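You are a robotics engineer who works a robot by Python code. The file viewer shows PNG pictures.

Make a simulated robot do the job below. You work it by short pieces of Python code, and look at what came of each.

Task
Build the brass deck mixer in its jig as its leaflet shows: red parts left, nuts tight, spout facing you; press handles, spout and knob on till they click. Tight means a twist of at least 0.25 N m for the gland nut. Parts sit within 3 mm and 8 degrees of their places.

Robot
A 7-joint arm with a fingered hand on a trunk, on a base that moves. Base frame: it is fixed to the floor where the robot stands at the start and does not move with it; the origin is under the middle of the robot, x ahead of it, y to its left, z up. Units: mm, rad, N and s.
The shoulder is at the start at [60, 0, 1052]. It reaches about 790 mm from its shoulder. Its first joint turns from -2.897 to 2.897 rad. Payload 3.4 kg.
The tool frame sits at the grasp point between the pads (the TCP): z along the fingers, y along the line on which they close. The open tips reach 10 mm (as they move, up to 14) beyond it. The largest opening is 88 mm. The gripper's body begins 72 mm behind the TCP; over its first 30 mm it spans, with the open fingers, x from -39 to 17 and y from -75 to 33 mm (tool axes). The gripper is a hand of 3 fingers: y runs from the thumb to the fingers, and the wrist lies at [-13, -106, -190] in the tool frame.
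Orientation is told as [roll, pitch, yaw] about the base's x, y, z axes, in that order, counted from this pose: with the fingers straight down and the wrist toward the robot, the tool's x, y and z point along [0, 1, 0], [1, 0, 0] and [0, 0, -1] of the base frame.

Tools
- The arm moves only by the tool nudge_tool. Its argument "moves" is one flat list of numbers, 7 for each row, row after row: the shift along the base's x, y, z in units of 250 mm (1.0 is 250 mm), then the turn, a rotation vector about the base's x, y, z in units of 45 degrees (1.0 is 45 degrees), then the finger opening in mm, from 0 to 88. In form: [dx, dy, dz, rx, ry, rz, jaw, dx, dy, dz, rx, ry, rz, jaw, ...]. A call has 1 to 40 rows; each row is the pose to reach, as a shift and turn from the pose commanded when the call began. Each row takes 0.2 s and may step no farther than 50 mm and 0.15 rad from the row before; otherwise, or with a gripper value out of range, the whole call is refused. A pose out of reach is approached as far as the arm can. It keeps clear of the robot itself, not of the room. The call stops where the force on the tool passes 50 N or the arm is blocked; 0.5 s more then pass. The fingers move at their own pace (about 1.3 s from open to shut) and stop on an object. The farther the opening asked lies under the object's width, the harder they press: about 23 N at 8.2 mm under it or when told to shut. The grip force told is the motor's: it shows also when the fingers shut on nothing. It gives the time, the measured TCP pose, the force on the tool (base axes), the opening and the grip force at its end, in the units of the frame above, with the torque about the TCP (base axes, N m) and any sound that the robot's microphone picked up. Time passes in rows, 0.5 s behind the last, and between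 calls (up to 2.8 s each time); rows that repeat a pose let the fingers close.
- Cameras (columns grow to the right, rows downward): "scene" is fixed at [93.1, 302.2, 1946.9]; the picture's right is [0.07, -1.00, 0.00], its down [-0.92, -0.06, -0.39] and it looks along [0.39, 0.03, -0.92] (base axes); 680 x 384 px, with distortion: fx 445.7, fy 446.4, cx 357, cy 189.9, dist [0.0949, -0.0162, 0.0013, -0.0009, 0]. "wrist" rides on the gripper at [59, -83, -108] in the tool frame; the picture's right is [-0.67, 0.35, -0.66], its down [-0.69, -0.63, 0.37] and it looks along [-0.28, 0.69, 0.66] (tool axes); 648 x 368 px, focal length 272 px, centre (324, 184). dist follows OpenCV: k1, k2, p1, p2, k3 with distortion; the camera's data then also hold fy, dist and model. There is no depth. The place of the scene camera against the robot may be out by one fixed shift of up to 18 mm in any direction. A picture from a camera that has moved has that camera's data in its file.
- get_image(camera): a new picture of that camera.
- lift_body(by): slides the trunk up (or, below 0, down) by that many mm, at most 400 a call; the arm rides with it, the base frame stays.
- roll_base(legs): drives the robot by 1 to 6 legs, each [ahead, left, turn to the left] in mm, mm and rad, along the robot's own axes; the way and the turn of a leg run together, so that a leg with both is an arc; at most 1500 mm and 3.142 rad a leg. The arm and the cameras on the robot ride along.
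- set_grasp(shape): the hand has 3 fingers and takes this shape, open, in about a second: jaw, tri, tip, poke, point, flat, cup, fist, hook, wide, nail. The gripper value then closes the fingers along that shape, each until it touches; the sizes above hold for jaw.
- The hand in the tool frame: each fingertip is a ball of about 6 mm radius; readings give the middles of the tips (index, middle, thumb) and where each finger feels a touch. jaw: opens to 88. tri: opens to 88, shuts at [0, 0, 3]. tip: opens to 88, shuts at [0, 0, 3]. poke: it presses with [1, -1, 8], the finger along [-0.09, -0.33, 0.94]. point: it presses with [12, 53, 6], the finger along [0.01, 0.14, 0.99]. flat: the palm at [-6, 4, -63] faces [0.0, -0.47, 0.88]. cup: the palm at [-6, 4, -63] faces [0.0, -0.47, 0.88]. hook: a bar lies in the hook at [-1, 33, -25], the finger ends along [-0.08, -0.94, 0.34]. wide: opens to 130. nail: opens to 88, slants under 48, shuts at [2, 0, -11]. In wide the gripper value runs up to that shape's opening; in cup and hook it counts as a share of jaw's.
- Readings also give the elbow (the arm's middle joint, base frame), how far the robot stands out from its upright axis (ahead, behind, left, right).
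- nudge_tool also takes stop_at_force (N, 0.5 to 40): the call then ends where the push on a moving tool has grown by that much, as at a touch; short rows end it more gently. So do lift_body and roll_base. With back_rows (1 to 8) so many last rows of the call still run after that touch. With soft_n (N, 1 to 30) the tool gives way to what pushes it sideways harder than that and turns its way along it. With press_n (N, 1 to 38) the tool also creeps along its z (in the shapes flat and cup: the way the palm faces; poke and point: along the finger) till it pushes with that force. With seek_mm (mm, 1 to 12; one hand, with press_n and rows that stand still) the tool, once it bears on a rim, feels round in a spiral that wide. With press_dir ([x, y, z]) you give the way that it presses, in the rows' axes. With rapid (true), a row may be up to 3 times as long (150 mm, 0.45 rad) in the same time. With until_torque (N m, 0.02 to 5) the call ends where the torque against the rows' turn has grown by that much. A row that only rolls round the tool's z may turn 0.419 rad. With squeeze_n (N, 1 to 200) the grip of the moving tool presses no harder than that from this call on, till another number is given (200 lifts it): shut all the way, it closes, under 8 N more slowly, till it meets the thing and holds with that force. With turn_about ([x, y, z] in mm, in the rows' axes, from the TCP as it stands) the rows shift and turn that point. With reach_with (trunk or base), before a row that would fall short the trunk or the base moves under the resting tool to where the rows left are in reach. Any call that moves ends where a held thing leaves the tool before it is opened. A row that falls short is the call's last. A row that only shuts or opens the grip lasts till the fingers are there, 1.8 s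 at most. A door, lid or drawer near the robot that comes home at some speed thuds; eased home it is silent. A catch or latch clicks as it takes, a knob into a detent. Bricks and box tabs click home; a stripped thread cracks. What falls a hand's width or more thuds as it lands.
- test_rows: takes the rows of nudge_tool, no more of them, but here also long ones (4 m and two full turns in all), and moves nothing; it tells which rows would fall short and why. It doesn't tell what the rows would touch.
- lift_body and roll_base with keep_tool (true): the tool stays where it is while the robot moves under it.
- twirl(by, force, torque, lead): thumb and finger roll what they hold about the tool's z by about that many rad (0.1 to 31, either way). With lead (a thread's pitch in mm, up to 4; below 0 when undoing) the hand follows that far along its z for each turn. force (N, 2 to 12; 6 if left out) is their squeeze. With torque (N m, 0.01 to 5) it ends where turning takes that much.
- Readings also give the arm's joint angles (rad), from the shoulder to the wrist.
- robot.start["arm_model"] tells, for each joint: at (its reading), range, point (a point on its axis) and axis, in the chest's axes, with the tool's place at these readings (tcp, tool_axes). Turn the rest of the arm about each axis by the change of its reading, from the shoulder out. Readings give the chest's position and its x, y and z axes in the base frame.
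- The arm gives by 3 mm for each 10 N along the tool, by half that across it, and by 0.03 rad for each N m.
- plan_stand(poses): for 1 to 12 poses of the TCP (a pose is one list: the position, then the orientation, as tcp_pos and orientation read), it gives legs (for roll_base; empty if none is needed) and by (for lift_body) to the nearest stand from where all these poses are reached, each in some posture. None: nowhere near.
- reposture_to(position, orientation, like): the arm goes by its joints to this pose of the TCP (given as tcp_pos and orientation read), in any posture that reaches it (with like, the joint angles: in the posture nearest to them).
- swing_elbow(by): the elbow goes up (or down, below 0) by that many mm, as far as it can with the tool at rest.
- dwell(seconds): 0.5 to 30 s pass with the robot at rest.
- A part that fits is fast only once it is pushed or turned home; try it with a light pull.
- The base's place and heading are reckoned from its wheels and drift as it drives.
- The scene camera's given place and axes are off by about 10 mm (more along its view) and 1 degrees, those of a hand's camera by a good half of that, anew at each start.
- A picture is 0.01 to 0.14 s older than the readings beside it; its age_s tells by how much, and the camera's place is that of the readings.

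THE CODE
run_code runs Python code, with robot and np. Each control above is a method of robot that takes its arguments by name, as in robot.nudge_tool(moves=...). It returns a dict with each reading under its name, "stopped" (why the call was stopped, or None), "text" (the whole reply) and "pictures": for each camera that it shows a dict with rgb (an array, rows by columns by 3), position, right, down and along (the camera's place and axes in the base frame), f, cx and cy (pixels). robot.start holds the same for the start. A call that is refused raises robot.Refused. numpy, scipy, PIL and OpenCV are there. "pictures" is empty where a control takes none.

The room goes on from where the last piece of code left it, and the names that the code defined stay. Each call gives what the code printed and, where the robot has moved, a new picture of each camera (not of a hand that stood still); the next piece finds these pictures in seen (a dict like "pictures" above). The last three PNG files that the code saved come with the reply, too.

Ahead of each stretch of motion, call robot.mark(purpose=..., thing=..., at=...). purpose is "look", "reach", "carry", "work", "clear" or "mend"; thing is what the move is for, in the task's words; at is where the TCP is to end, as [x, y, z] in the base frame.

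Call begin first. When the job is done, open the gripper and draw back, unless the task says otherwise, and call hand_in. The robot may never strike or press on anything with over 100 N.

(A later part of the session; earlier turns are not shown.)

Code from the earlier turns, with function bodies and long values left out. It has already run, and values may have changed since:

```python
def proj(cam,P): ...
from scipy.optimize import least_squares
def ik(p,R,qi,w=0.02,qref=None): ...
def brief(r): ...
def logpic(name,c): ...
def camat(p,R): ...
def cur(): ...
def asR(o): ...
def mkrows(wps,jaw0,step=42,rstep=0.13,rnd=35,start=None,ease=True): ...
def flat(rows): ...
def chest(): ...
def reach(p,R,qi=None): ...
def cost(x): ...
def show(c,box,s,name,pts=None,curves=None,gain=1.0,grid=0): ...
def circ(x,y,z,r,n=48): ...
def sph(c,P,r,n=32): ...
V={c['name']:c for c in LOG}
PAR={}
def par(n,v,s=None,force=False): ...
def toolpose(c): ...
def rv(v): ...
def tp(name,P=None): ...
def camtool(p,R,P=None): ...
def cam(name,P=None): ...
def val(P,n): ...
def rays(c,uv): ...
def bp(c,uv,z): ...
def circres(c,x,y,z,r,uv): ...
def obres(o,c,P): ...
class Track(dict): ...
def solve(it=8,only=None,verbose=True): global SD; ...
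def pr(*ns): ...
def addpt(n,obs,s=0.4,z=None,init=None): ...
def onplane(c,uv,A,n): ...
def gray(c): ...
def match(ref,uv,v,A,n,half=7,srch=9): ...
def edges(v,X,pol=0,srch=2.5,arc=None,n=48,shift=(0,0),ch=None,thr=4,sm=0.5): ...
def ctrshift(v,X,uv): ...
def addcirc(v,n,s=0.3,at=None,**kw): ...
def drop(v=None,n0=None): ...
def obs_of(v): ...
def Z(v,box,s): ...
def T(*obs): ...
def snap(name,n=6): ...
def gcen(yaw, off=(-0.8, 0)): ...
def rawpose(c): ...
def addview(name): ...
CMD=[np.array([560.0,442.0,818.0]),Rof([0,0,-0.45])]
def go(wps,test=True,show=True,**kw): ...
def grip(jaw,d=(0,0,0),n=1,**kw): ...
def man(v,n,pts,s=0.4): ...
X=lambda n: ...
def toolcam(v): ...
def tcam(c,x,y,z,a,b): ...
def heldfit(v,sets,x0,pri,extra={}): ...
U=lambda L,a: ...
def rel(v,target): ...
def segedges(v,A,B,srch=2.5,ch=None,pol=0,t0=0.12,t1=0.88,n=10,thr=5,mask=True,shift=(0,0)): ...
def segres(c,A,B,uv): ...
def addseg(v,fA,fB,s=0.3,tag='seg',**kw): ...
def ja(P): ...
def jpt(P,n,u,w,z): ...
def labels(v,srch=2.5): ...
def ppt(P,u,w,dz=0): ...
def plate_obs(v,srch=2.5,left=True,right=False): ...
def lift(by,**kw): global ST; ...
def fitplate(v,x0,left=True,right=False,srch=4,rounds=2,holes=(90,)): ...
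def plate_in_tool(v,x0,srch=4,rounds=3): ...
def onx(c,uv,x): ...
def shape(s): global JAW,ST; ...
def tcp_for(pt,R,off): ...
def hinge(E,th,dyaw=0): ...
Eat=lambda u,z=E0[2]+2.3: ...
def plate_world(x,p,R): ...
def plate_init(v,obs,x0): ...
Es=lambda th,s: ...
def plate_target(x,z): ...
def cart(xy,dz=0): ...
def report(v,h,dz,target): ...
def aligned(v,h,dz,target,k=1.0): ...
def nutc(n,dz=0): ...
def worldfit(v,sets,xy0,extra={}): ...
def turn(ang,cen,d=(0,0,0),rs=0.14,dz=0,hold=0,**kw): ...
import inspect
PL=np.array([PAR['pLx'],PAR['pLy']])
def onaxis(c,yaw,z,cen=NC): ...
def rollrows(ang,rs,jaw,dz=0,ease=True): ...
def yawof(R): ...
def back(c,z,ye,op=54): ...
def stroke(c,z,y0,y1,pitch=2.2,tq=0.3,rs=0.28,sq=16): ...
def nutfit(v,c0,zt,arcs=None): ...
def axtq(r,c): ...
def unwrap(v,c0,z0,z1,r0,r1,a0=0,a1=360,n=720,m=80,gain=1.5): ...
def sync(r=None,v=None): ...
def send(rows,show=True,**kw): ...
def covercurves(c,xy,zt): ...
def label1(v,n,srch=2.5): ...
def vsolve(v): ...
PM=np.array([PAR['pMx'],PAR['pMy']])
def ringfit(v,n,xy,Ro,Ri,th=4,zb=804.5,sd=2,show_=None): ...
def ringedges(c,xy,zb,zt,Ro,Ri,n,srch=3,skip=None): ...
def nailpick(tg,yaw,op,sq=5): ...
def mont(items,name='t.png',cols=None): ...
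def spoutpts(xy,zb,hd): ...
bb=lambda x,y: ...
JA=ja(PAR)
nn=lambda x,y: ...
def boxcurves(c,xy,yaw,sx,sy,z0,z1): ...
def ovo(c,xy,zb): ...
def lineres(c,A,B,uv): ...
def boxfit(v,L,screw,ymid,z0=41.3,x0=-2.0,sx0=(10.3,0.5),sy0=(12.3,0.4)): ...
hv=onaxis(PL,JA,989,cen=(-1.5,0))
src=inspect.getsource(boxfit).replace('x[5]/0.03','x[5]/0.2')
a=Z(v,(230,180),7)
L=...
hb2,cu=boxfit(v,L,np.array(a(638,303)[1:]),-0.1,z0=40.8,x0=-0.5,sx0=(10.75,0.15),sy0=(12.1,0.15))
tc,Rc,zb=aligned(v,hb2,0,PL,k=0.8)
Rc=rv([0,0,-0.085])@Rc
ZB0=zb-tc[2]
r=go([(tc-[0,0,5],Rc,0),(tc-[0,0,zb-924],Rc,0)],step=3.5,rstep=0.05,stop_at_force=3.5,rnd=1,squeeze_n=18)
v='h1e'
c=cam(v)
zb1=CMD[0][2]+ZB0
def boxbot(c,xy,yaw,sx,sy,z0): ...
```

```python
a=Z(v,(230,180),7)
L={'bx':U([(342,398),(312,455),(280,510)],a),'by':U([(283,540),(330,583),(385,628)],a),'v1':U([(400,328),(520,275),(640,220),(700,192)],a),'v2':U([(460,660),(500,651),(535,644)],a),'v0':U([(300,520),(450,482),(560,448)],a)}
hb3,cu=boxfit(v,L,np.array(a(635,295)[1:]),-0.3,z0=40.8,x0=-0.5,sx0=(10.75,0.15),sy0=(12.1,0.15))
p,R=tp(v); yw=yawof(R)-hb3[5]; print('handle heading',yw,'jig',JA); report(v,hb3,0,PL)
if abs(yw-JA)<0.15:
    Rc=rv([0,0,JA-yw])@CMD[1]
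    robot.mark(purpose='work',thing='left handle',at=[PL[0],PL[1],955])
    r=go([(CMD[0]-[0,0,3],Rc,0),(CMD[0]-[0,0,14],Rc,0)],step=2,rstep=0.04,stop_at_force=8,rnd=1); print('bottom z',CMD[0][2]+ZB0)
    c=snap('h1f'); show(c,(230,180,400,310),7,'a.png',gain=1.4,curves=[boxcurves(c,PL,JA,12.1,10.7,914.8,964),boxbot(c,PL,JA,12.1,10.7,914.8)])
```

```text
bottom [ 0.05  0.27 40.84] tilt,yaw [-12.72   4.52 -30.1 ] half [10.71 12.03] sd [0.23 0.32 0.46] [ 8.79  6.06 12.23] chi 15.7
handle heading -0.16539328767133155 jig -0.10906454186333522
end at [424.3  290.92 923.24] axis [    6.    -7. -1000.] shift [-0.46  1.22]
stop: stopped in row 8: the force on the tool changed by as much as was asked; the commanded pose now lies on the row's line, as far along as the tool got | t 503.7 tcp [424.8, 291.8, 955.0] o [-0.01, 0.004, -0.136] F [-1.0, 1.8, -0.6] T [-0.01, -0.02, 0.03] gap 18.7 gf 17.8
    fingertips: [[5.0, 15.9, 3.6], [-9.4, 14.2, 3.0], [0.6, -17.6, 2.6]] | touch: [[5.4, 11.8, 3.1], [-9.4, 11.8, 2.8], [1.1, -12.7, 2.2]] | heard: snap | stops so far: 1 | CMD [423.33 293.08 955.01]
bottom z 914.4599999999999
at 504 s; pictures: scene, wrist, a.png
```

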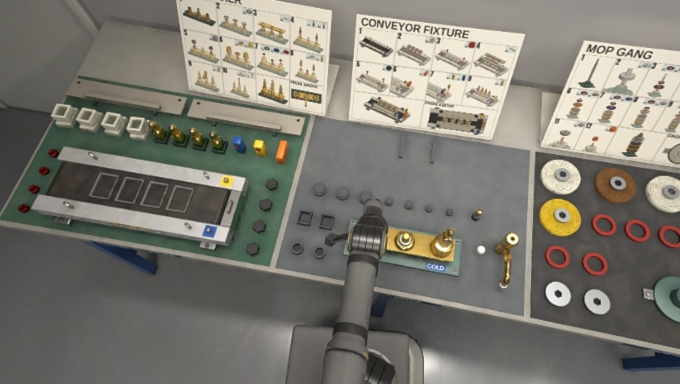

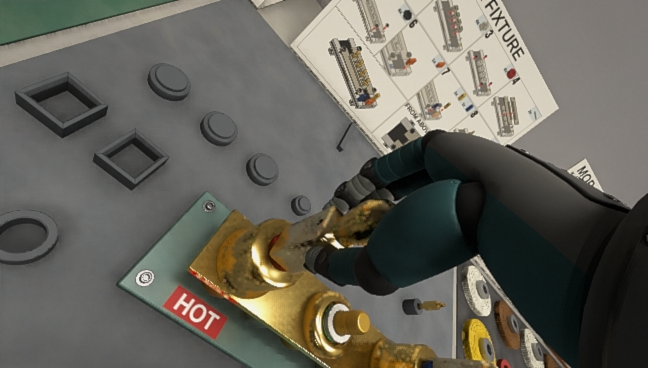

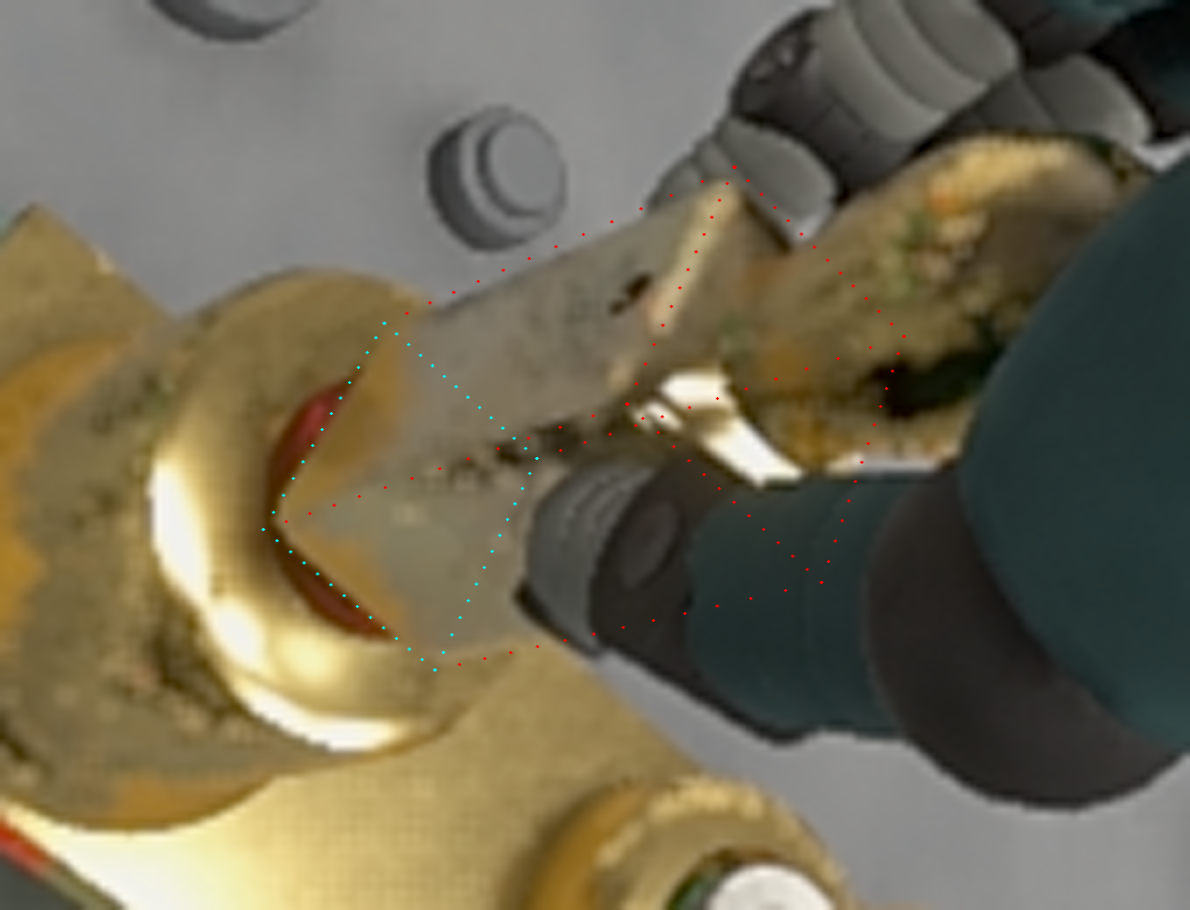

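```python
r=go([(CMD[0]+[0,0,3.0],CMD[1],0)],step=1.5,ease=False,hold=2)
held=r['mean force'][2]<-4.2; print('held',held)
if held:
    robot.mark(purpose='clear',thing='left handle',at=[PL[0],PL[1],1020])
    r=grip(44,d=(0,0,-2),n=2)
    c=snap('h1g')
    SP=np.array([PAR['spoutx'],PAR['spouty']])
    robot.mark(purpose='reach',thing='spout',at=[SP[0],SP[1],897])
    hv=onaxis(SP,-0.10,925,cen=(-1.7,-0.3))
    r=go([(np.r_[CMD[0][:2],1040],JA,46),(np.r_[428,20,1035],JA,48),(hv+[0,0,55],-0.10,48),(hv,-0.10,48)],rnd=30)
    v='spa'; c=snap(v); p,R=tp(v); print(p)
    mont([('h1g',(230,180,400,310),4,dict(curves=[boxcurves(cam('h1g'),PL,JA,12.1,10.7,914.8,964)])),(v,(190,190,370,368),6,dict(gain=1.4,curves=[proj(c,circ(*SP,906.8,14)),proj(c,circ(*SP,804,15.5))]))],'a.png')
```

```text
stop: None | t 504.6 tcp [424.7, 290.9, 955.6] o [-0.012, 0.006, -0.136] F [-1.1, 0.1, -6.6] T [0.0, -0.05, 0.04] gap 18.7 gf 18.2
    mean force: [-0.19, 1.11, -5.72] | fingertips: [[5.0, 15.9, 3.6], [-9.4, 14.2, 3.0], [0.6, -17.6, 2.6]] | touch: [[5.1, 12.2, 3.0], [-8.7, 11.4, 2.8], [1.6, -12.7, 2.5]] | stops so far: 1 | CMD [423.33 293.08 958.01]
held True
stop: None | t 505.7 tcp [424.2, 290.4, 955.7] o [-0.01, 0.003, -0.136] F [0.0, -0.8, -0.5] T [-0.02, -0.02, 0.0] gap 36.1 gf 0.1
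    fingertips: [[5.4, 25.3, 2.4], [-9.1, 25.4, 3.8], [0.7, -26.8, 3.3]] | stops so far: 1 | CMD [423.33 293.08 956.01]
stop: None | t 509.0 tcp [431.0, -50.3, 924.1] o [0.0, -0.002, -0.1] F [-0.2, 1.0, -0.2] T [0.01, -0.03, 0.01] gap 47.2 gf 0.0
    fingertips: [[5.5, 30.2, 3.7], [-8.5, 29.6, 3.2], [-0.2, -31.0, 2.4]] | stops so far: 1 | CMD [428.7 -48.2 925. ]
   !! tool is off the commanded pose by [ 2.33 -2.25 -0.84]
[429.57 -50.73 924.58]
at 509 s; pictures: scene, wrist, a.png
```

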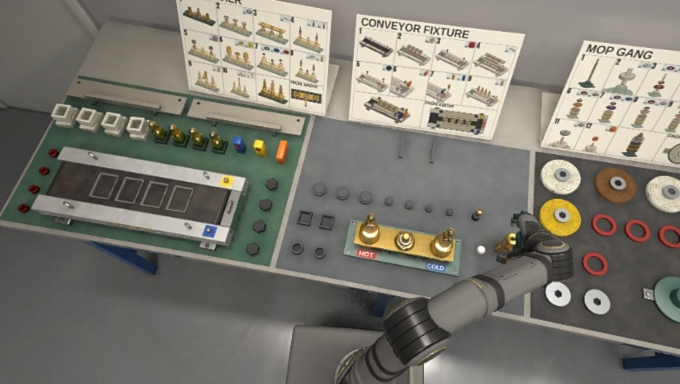

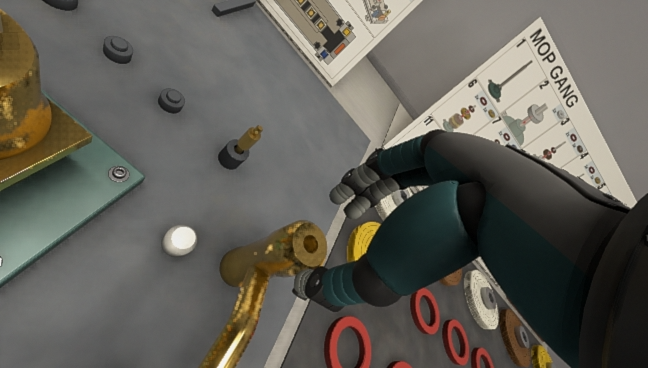

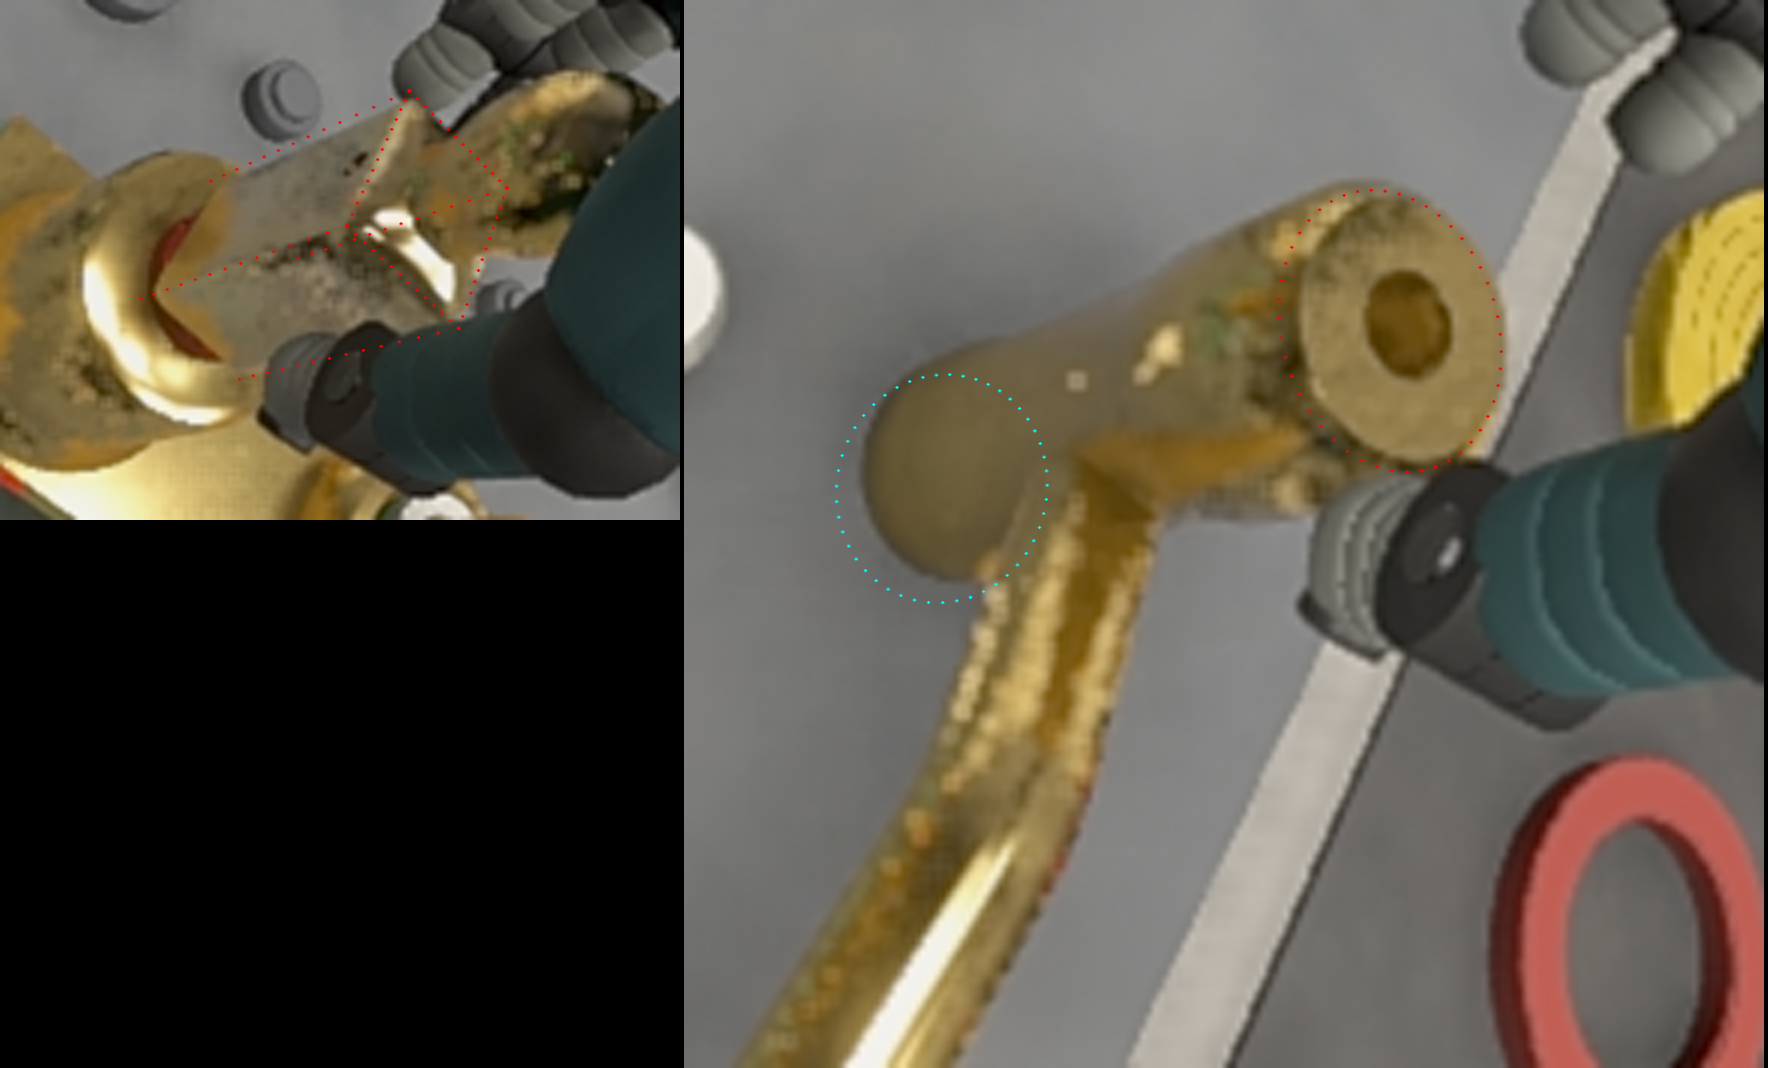

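```python
mont([('h2d',(310,290,420,368),8,dict(gain=1.3)),('h2e',(330,290,440,368),8,dict(gain=1.3))],'a.png')
a0=Z('spa',(190,190),6); a=lambda x,y:a0(x-684,y)
x,cu=worldfit('spa',[('zt','rt',U([(1395,196),(1450,222),(1490,280),(1505,350),(1490,420),(1450,460),(1400,462),(1345,430),(1308,365),(1300,300),(1318,240),(1355,203)],a)),('zt','rh',U([(1403,269),(1435,285),(1451,325),(1440,365),(1413,380),(1380,362),(1365,322),(1377,283)],a)),(804.3,'rb',U([(915,375),(880,410),(863,465),(875,525),(910,567),(955,581)],a))],SP,extra={'zt':(906.8,1.0),'rt':(13,1),'rh':(5,1),'rb':(14.5,1)})
print(tp('spa')[0])
```

```text
world [430.9  -52.52] {'zt': 904.39, 'rt': 13.58, 'rh': 5.64, 'rb': 15.26} sd [0.71 0.64 1.11 0.16 0.11 0.88] chi 65.7
[429.57 -50.73 924.58]
at 509 s; pictures: a.png
```

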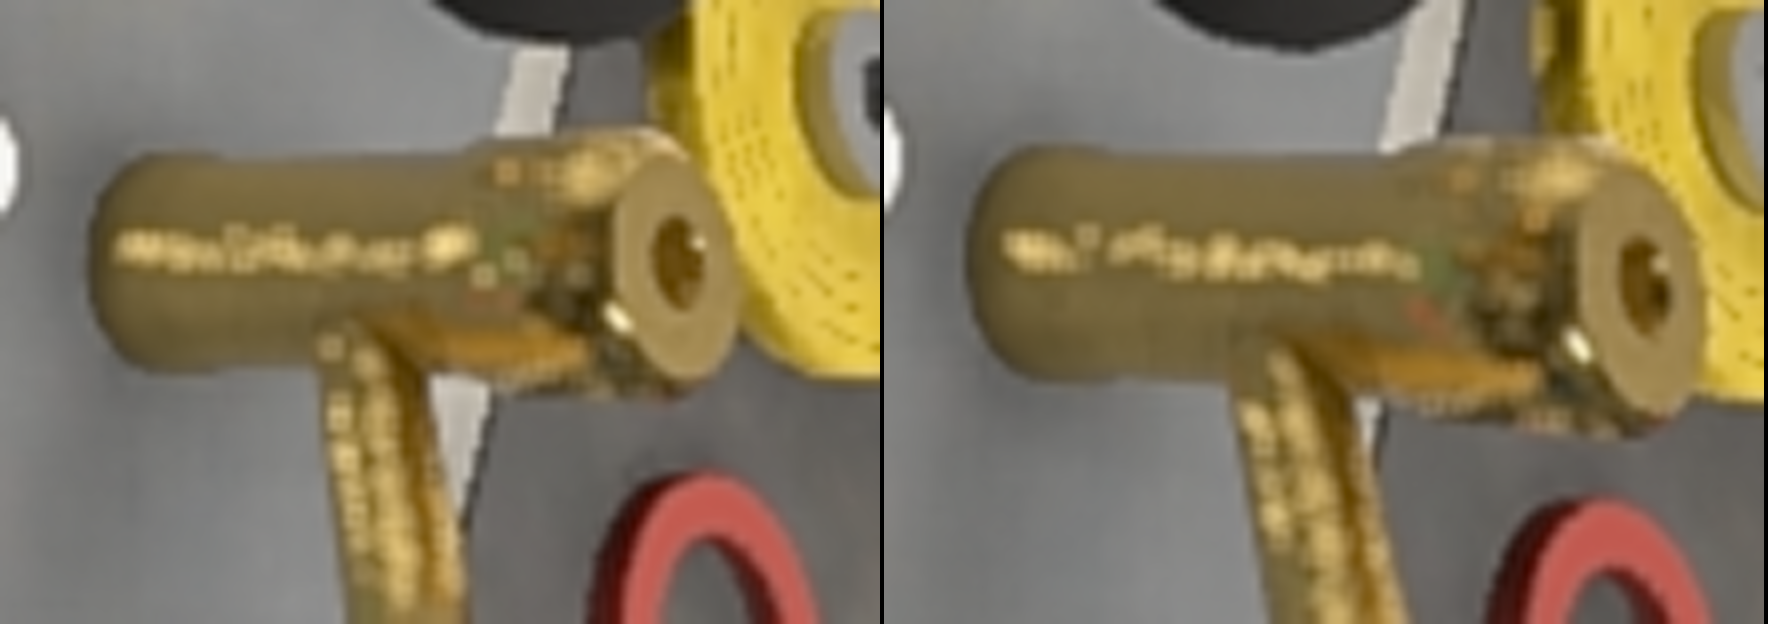

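```python
for n,v0,s in [('sptr',13.2,1),('sphr',5.4,1),('spbr',15,1),('spzb',804.5,0.8),('spzt',906,3),('spx',429.5,3),('spy',-51,3)]: par(n,v0,s)
b=Z('h2d',(310,290),8); c0=Z('h2e',(330,290),8); cc=lambda x,y:c0(x-884,y)
N_=lambda z,r:('spx','spy',z,r)
man('spa',N_('spzt','sptr'),[a(*q) for q in [(1395,196),(1450,222),(1490,280),(1505,350),(1490,420),(1450,460),(1400,462),(1345,430),(1308,365),(1300,300),(1318,240),(1355,203)]])
man('spa',N_('spzt','sphr'),[a(*q) for q in [(1403,269),(1435,285),(1451,325),(1440,365),(1413,380),(1380,362),(1365,322),(1377,283)]])
man('spa',N_('spzb','spbr'),[a(*q) for q in [(915,375),(880,410),(863,465),(875,525),(910,567),(955,581)]])
man('h2d',N_('spzt','sptr'),[b(*q) for q in [(665,155),(625,190),(611,250),(628,325),(690,378),(730,350),(744,280),(722,195)]])
man('h2d',N_('spzt','sphr'),[b(*q) for q in [(675,214),(654,245),(660,290),(683,311),(704,280),(700,235)]])
man('h2d',N_('spzb','spbr'),[b(*q) for q in [(125,168),(98,210),(88,265),(103,325),(135,362)]])
man('h2e',N_('spzt','sptr'),[cc(*q) for q in [(1628,170),(1588,210),(1575,275),(1595,360),(1655,418),(1692,385),(1705,310),(1685,220)]])
man('h2e',N_('spzt','sphr'),[cc(*q) for q in [(1640,238),(1620,268),(1626,315),(1650,337),(1671,305),(1666,260)]])
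man('h2e',N_('spzb','spbr'),[cc(*q) for q in [(1005,160),(977,205),(967,262),(982,325),(1015,368)]])
label1('h2e','cold')
solve(5); pr('spx','spy','spzt','spzb','sptr','sphr','spbr'); print(tp('spa')[0],CMD[0])
SP=np.array([PAR['spx'],PAR['spy']]); p,R=tp('spa'); print('spout in tool',R.T@(np.r_[SP,PAR['spzt']]-p))
def spcur(c,xy,zb): return [proj(c,circ(*xy,zb+PAR['spzt']-PAR['spzb'],PAR['sptr'])),proj(c,circ(*xy,zb+PAR['spzt']-PAR['spzb'],PAR['sphr'],n=24)),proj(c,circ(*xy,zb,PAR['spbr'])),proj(c,np.vstack([circ(*xy,zb+z_,15) for z_ in (80,97)]))]
mont([('spa',(205,205,345,300),7,dict(curves=spcur(cam('spa'),SP,PAR['spzb']))),('h2e',(330,290,440,368),7,dict(curves=spcur(cam('h2e'),SP,PAR['spzb'])))],'a.png')
```

```text
chi 390.3 n 361
 big Pnear circ ('g1x', 'g1y', 'gz', 'bossr') 4.6
 big N62 circ ('g2x', 'g2y', 'gz', 'bossr') 4.6
 big g3near circ ('g2x', 'g2y', 'tierz', 'tierr') 4.9
 big spa circ ('spx', 'spy', 'spzb', 'spbr') 5.0
 big h2d circ ('spx', 'spy', 'spzb', 'spbr') 6.3
 big h2e circ ('spx', 'spy', 'spzb', 'spbr') 7.2
spx=429.9±0.5  spy=-52.07±0.79  spzt=905.4±0.7  spzb=804.5±0.7  sptr=13.39±0.12  sphr=5.562±0.095  spbr=15.07±0.36
[429.09 -50.76 924.9 ] [428.7 -48.2 925. ]
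spout in tool [-1.18  0.93 19.52]
at 509 s; pictures: a.png
```

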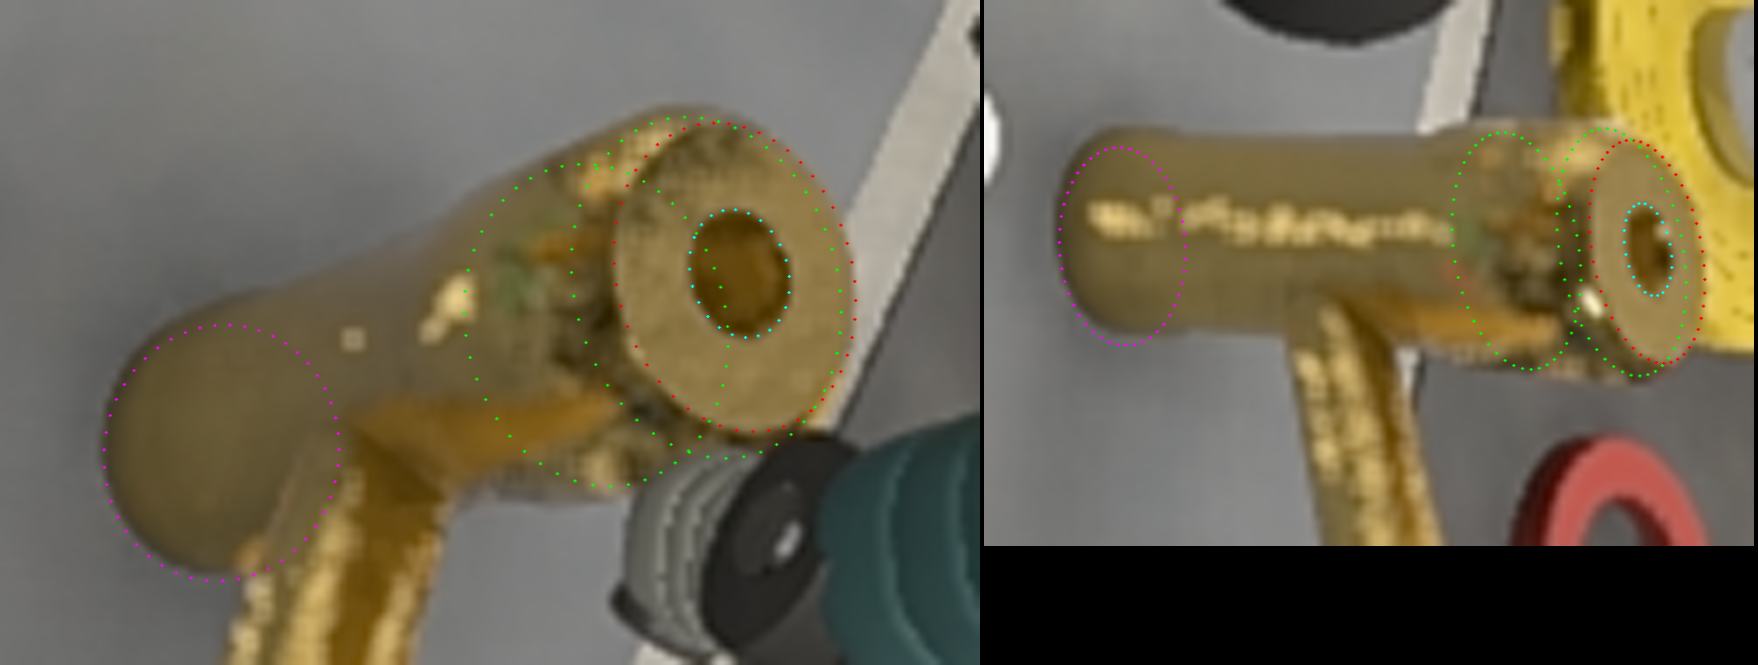

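```python
tg=np.r_[p[:2]+(asR(-0.10)@[0.3,1.4,0])[:2],896.5]
r=go([(rel('spa',tg),-0.10,43)],step=14); assert not r['stopped']
r=grip(0,squeeze_n=200,n=2)
c=snap('spb'); show(c,(200,170,420,368),5,'a.png',gain=1.3)
```

```text
stop: None | t 510.5 tcp [431.3, -49.5, 896.5] o [0.002, -0.002, -0.1] F [0.0, -0.6, 0.3] T [-0.02, -0.01, 0.04] gap 42.0 gf 0.0
    fingertips: [[5.2, 28.4, 3.2], [-8.8, 26.4, 3.9], [-0.5, -28.3, 3.0]] | stops so far: 1 | CMD [430.12 -48.04 896.6 ]
stop: None | t 512.3 tcp [431.3, -49.5, 896.5] o [0.0, -0.002, -0.1] F [0.1, 0.4, 0.8] T [-0.01, -0.01, 0.01] gap 18.8 gf 16.0
    mean force: [-0.25, 0.09, 0.27] | fingertips: [[4.3, 14.8, 2.8], [-8.9, 14.8, 3.1], [0.3, -22.7, 3.1]] | touch: [[3.7, 11.9, 3.0], [-7.5, 11.3, 3.1], [-1.4, -17.8, 2.1]] | stops so far: 1 | CMD [430.12 -48.04 896.6 ]
at 512 s; pictures: scene, wrist, a.png
```

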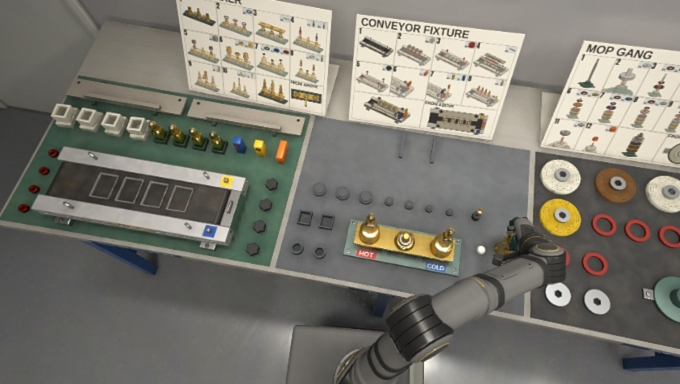

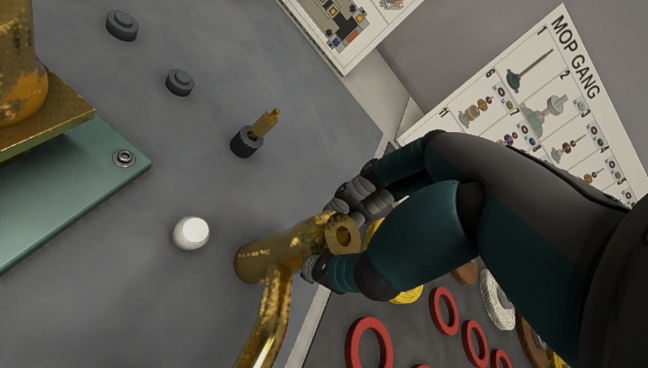

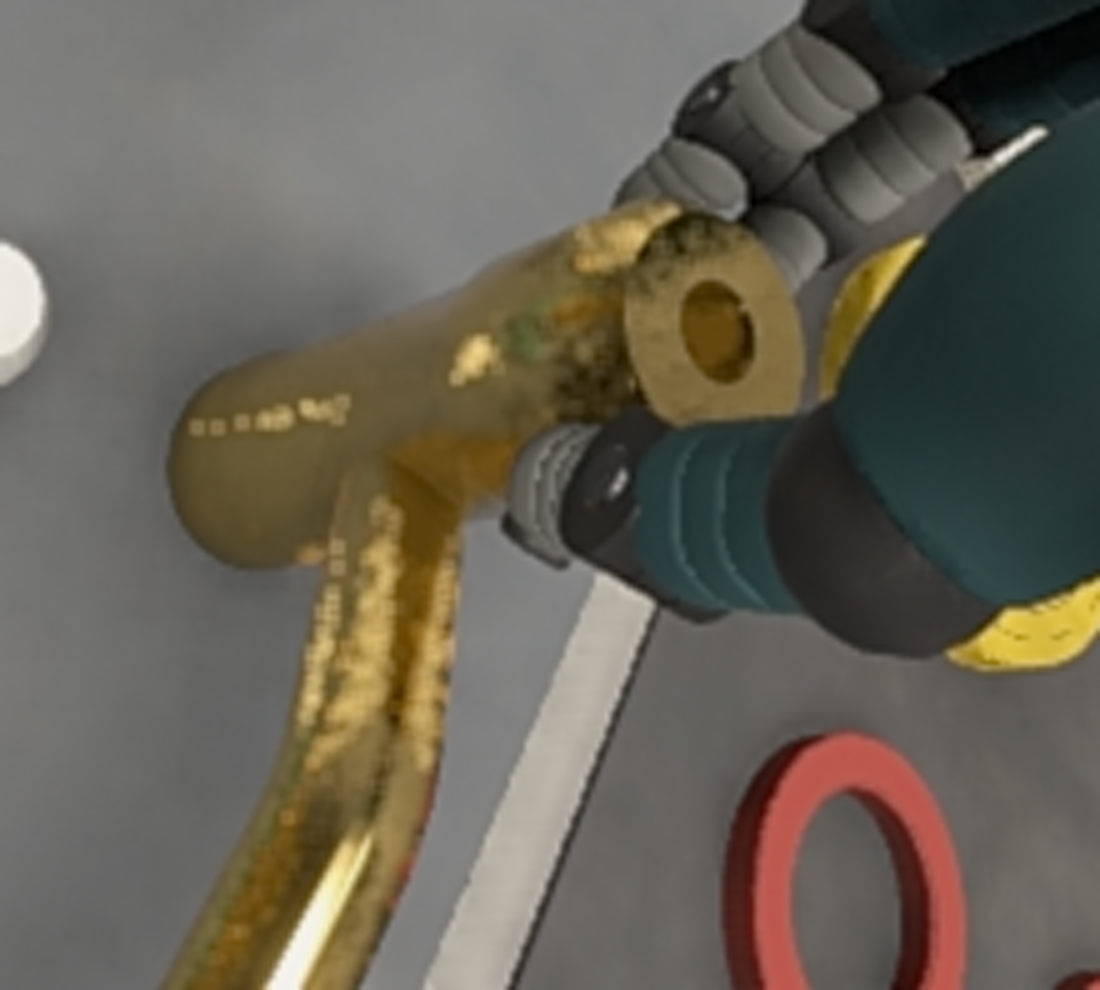

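```python
robot.mark(purpose='carry',thing='spout',at=[PM[0],PM[1],971])
CMD[0][:2]+=[0.8,-1.7]
hv=onaxis(PM,-0.105,1012,cen=(-1.5,-1.0))
wp=[(np.r_[CMD[0][:2],1085],-0.10,0),(np.r_[420,110,1120],-0.105,0),(hv+[0,0,90],-0.105,0),(hv,-0.105,0)]
r=go(wp,rnd=40)
v='spd'; c=snap(v); show(c,(130,170,420,368),4,'a.png',gain=1.3,curves=[proj(c,circ(*PM,905,8)),proj(c,circ(*PM,878,14.5))])
```

```text
stop: None | t 515.8 tcp [416.5, 205.8, 1010.3] o [-0.002, -0.003, -0.107] F [0.6, -0.9, -5.1] T [-0.01, -0.12, 0.01] gap 19.0 gf 23.4
    fingertips: [[7.0, 14.3, 3.3], [-10.3, 14.9, 3.9], [-0.3, -21.7, 2.6]] | touch: [[5.8, 10.9, 2.8], [-8.4, 10.4, 4.1], [-1.0, -17.9, 1.8]] | stops so far: 1 | CMD [ 415.15  204.31 1012.  ]
at 516 s; pictures: scene, wrist, a.png
```

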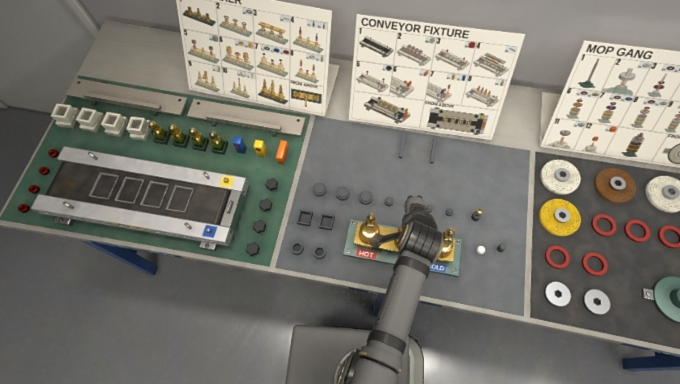

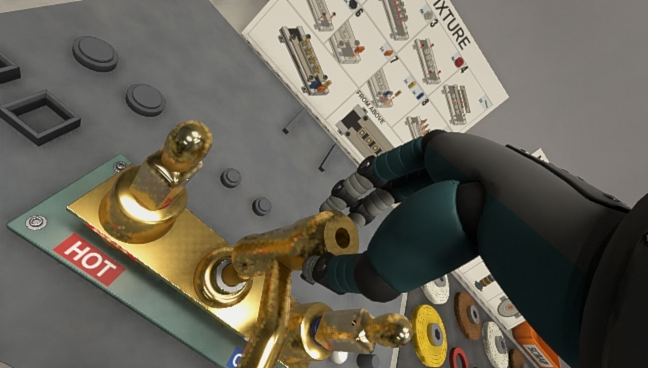

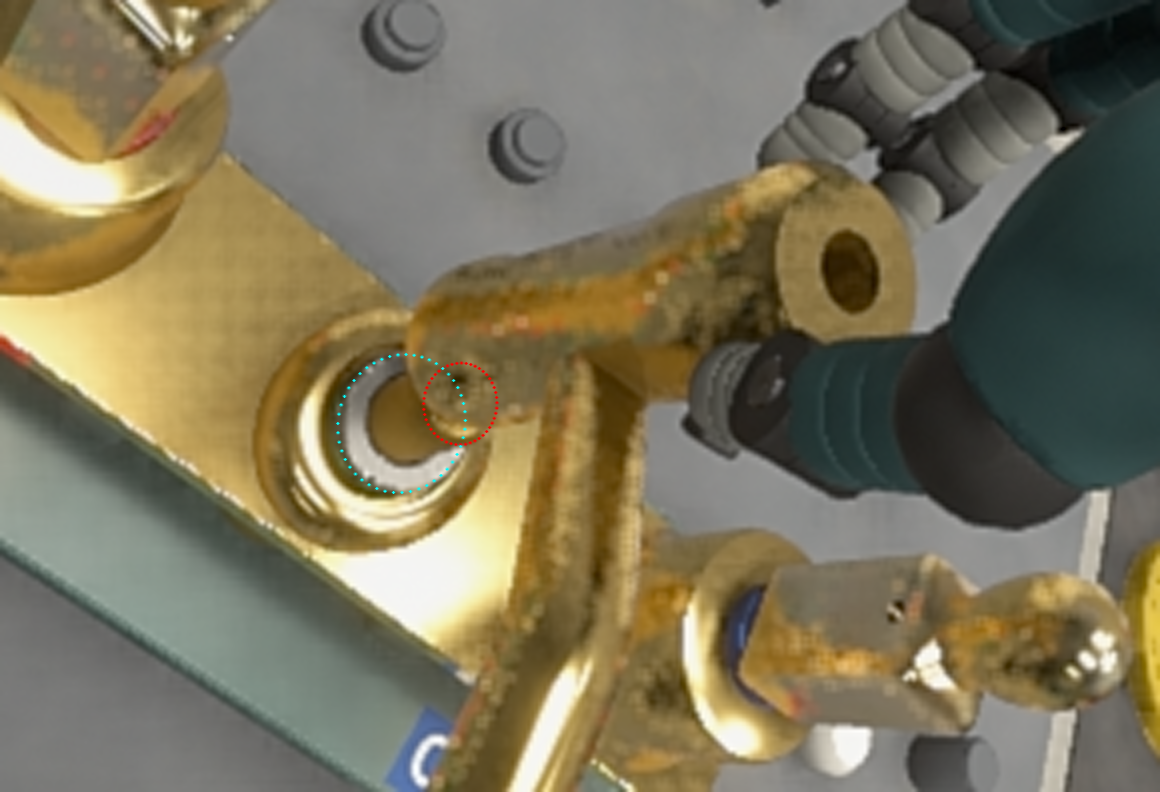

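```python
c=snap('spe')
show(cam('spd'),(215,200,370,300),8,'a.png',gain=1.3)
A=V['spd']['fl'].mean(2); B_=V['spe']['fl'].mean(2); print('diff',np.abs(A-B_)[225:285,230:330].mean())
show(cam('spe'),(215,200,370,300),8,'b.png',gain=1.3)
```

```text
diff 0.9949537037037037
at 516 s; pictures: a.png, b.png
```

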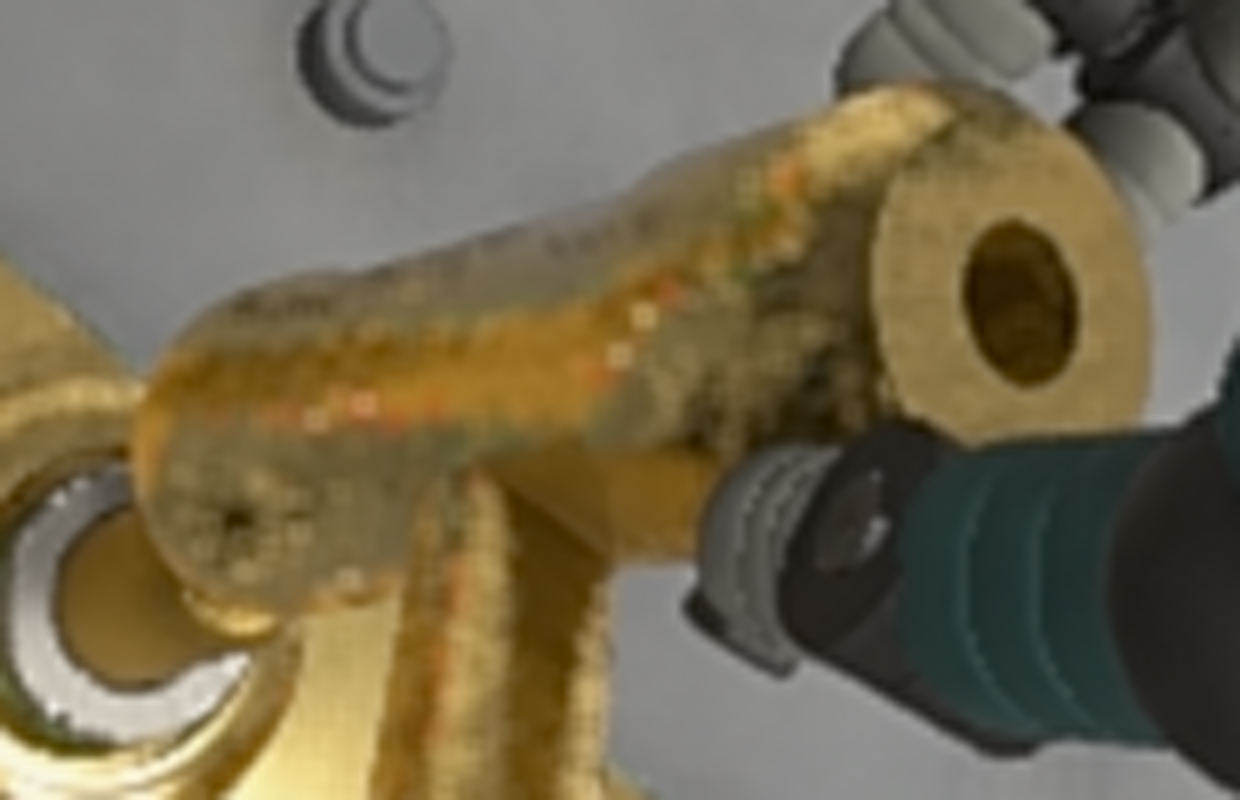

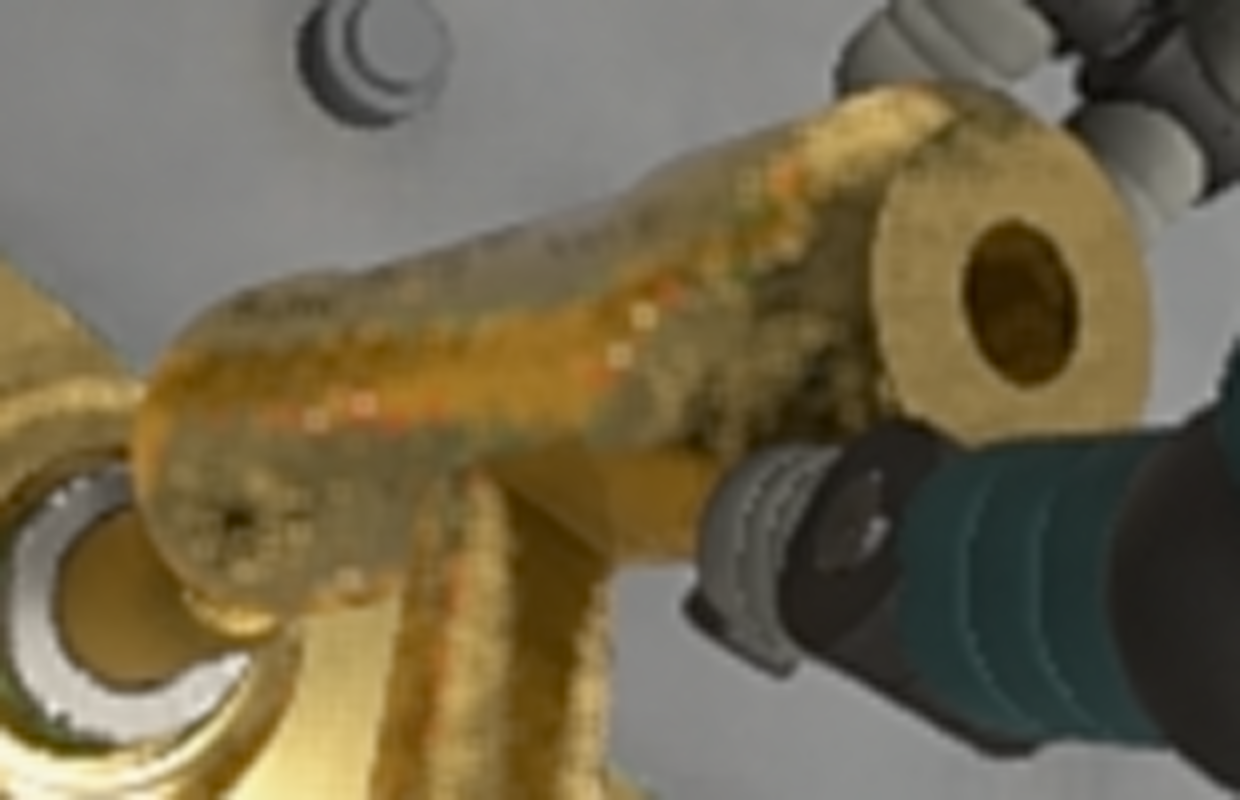

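```python
v='spe'; label1(v,'hot'); vsolve(v)
a=Z(v,(215,200),8)
hole=U([(1012,219),(978,240),(962,295),(980,355),(1030,387),(1068,360),(1080,305),(1058,243)],a)
top=U([(1010,112),(1075,135),(1125,205),(1152,310),(1148,410),(905,165),(876,230),(874,310),(895,380)],a)
bot=U([(250,285),(190,330),(148,385),(134,450),(148,520),(185,580)],a)
hs,cu=heldfit(v,[(0,5.55,hole),(0,13.35,top),('L','rb',bot)],np.array([-1.5,-3.3,-8.8,0,0]),[1.2,0.8,0.8,0.1,0.1],extra={'L':(100.9,0.7),'rb':(15.3,0.3)})
show(cam(v),(215,200,370,300),8,'a.png',gain=1.3,curves=cu+[proj(cam(v),circ(*PM,878,14.5))])
report(v,hs,0,PM); report(v,hs,hs[5],PM)
def armpts(hd):  # arm centre line in the spout's frame (z down from the top), hd: twist about its z
    prof=[(20,61),(30,67),(40,72.5),(55,74),(70,74),(82,73.5)]
    return np.array([[r_*np.sin(hd),-r_*np.cos(hd),100.9-z_] for r_,z_ in prof])
d=tcam(toolcam(v),*hs[:5])
show(cam(v),(200,230,340,368),6,'b.png',gain=1.2,curves=[proj(d,armpts(-0.1)),proj(d,armpts(0)),proj(d,armpts(0.1))])
```

```text
spe [ 415.86  205.56 1010.68] [  -1.5    -2.25 -108.08] CMD [ 415.15  204.31 1012.  ]
held [-1.87 -2.36 -9.3 ] tilt [-66.02  62.29] {'L': np.float64(100.81), 'rb': np.float64(15.7)} sd [0.3  0.39 0.45] [3.9 4.1] chi 21.1
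end at [ 413.28  203.97 1019.97] axis [  74.   53. -996.] shift [ 0.72 -1.04]
end at [420.78 209.31 919.58] axis [  74.   53. -996.] shift [-6.78 -6.39]
at 516 s; pictures: a.png, b.png
```

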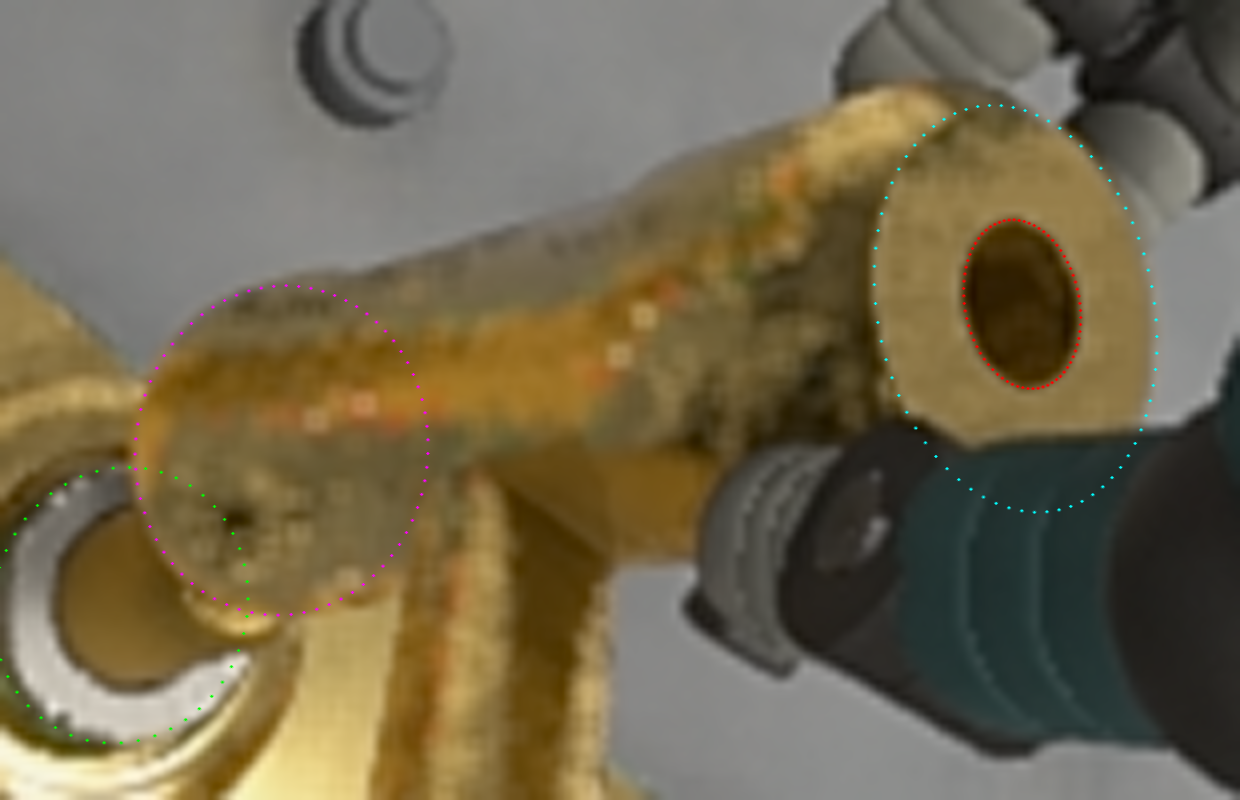

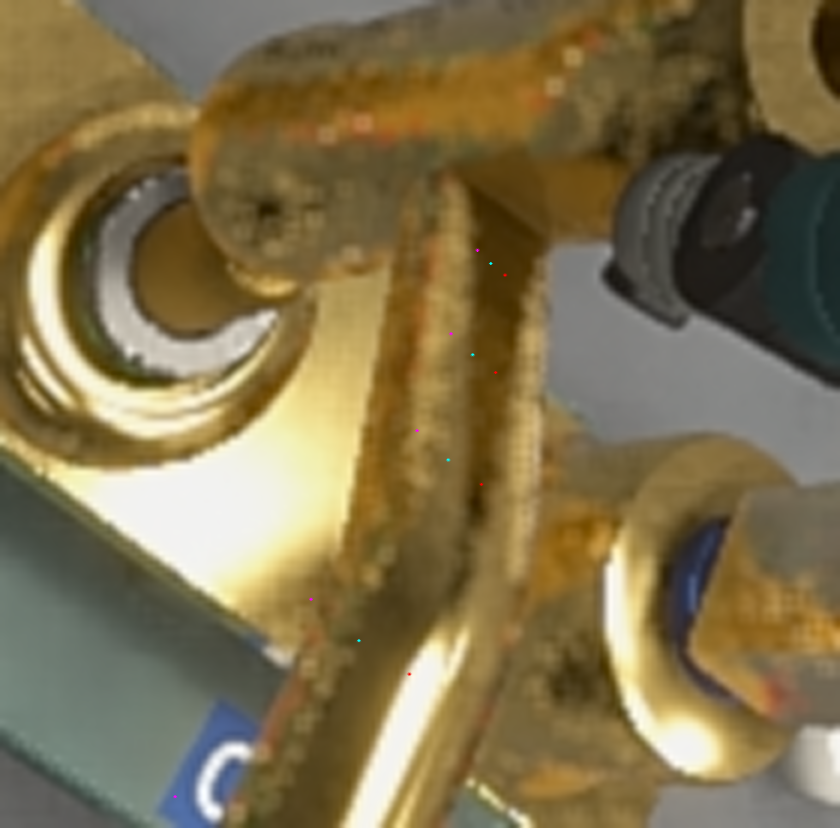

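```python
def tuberes(d,A,B,rad,uv):
    ry=rays(d,uv); t=(B-A)/np.linalg.norm(B-A); n=np.cross(ry,t); n/=np.linalg.norm(n,axis=1)[:,None]
    return np.abs(n@(A-d['position']))-rad
b=Z('spb',(200,170),5)
hb_,cu=heldfit('spb',[(0,5.55,U([(710,281),(688,295),(680,328),(692,366),(722,383),(746,366),(754,333),(740,297)],b)),(0,13.35,U([(715,218),(750,235),(785,280),(804,345),(800,405),(645,245),(626,295),(630,355)],b)),(100.8,15.5,U([(235,365),(192,400),(168,455),(178,515),(215,558),(255,570)],b))],np.array([-1.5,-2.3,-8.8,0,0]),[1.2,0.8,0.8,0.1,0.1])
db=tcam(toolcam('spb'),*hb_[:5]); de=tcam(toolcam('spe'),*hs[:5]); e=Z('spe',(200,230),6)
OBSA={'b':(db,U([(318,610),(300,700),(462,560),(452,680)],b),U([(255,830),(215,905),(170,985),(420,835),(395,905),(355,985)],b)),
      'e':(de,U([(388,300),(370,420),(350,520),(548,280),(545,420),(535,540)],e),U([(305,660),(265,735),(222,815),(505,680),(480,745),(445,820)],e))}
def seg(hd,P): 
    f=lambda r_,z_:np.array([r_*np.sin(hd),-r_*np.cos(hd),100.9-z_]); return (f(15,P[0]),f(42,P[1])),(f(50,P[2]),f(80,P[3]))
def fa(x):
    out=[]
    for k,hd in(('b',x[5]),('e',x[6])):
        d,u1,u2=OBSA[k]; s1,s2=seg(hd,x); out+=[tuberes(d,*s1,x[4],np.array(u1))/0.2,tuberes(d,*s2,x[4],np.array(u2))/0.2]
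    return np.concatenate(out+[[(x[5]-0.0)/0.015,(x[2]-x[3])/2,(x[2]-74)/3]])
s=least_squares(fa,[58,73,74,74,8,0,0]); print(s.x,2*s.cost,np.sqrt(np.diag(np.linalg.inv(s.jac.T@s.jac)))); ARM=s.x
p,R=tp('spe'); dirw=R@rv([hs[3],hs[4],0])@[np.sin(s.x[6]),-np.cos(s.x[6]),0]; print('heading now',np.arctan2(-dirw[1],-dirw[0]),'jig',JA)
```

```text
held [-1.79 -1.78 -9.86] tilt [-23.87  19.27] {} sd [0.28 0.4  0.43] [2.89 2.39] chi 25.3
[52.79 70.22 74.76 75.31  7.5  -0.01 -0.08] 47.48618034548199 [0.41 0.77 1.06 1.75 0.07 0.01 0.01]
heading now -0.03152062881583449 jig -0.10906454186333522
at 516 s; pictures: none, as the robot has not moved
```

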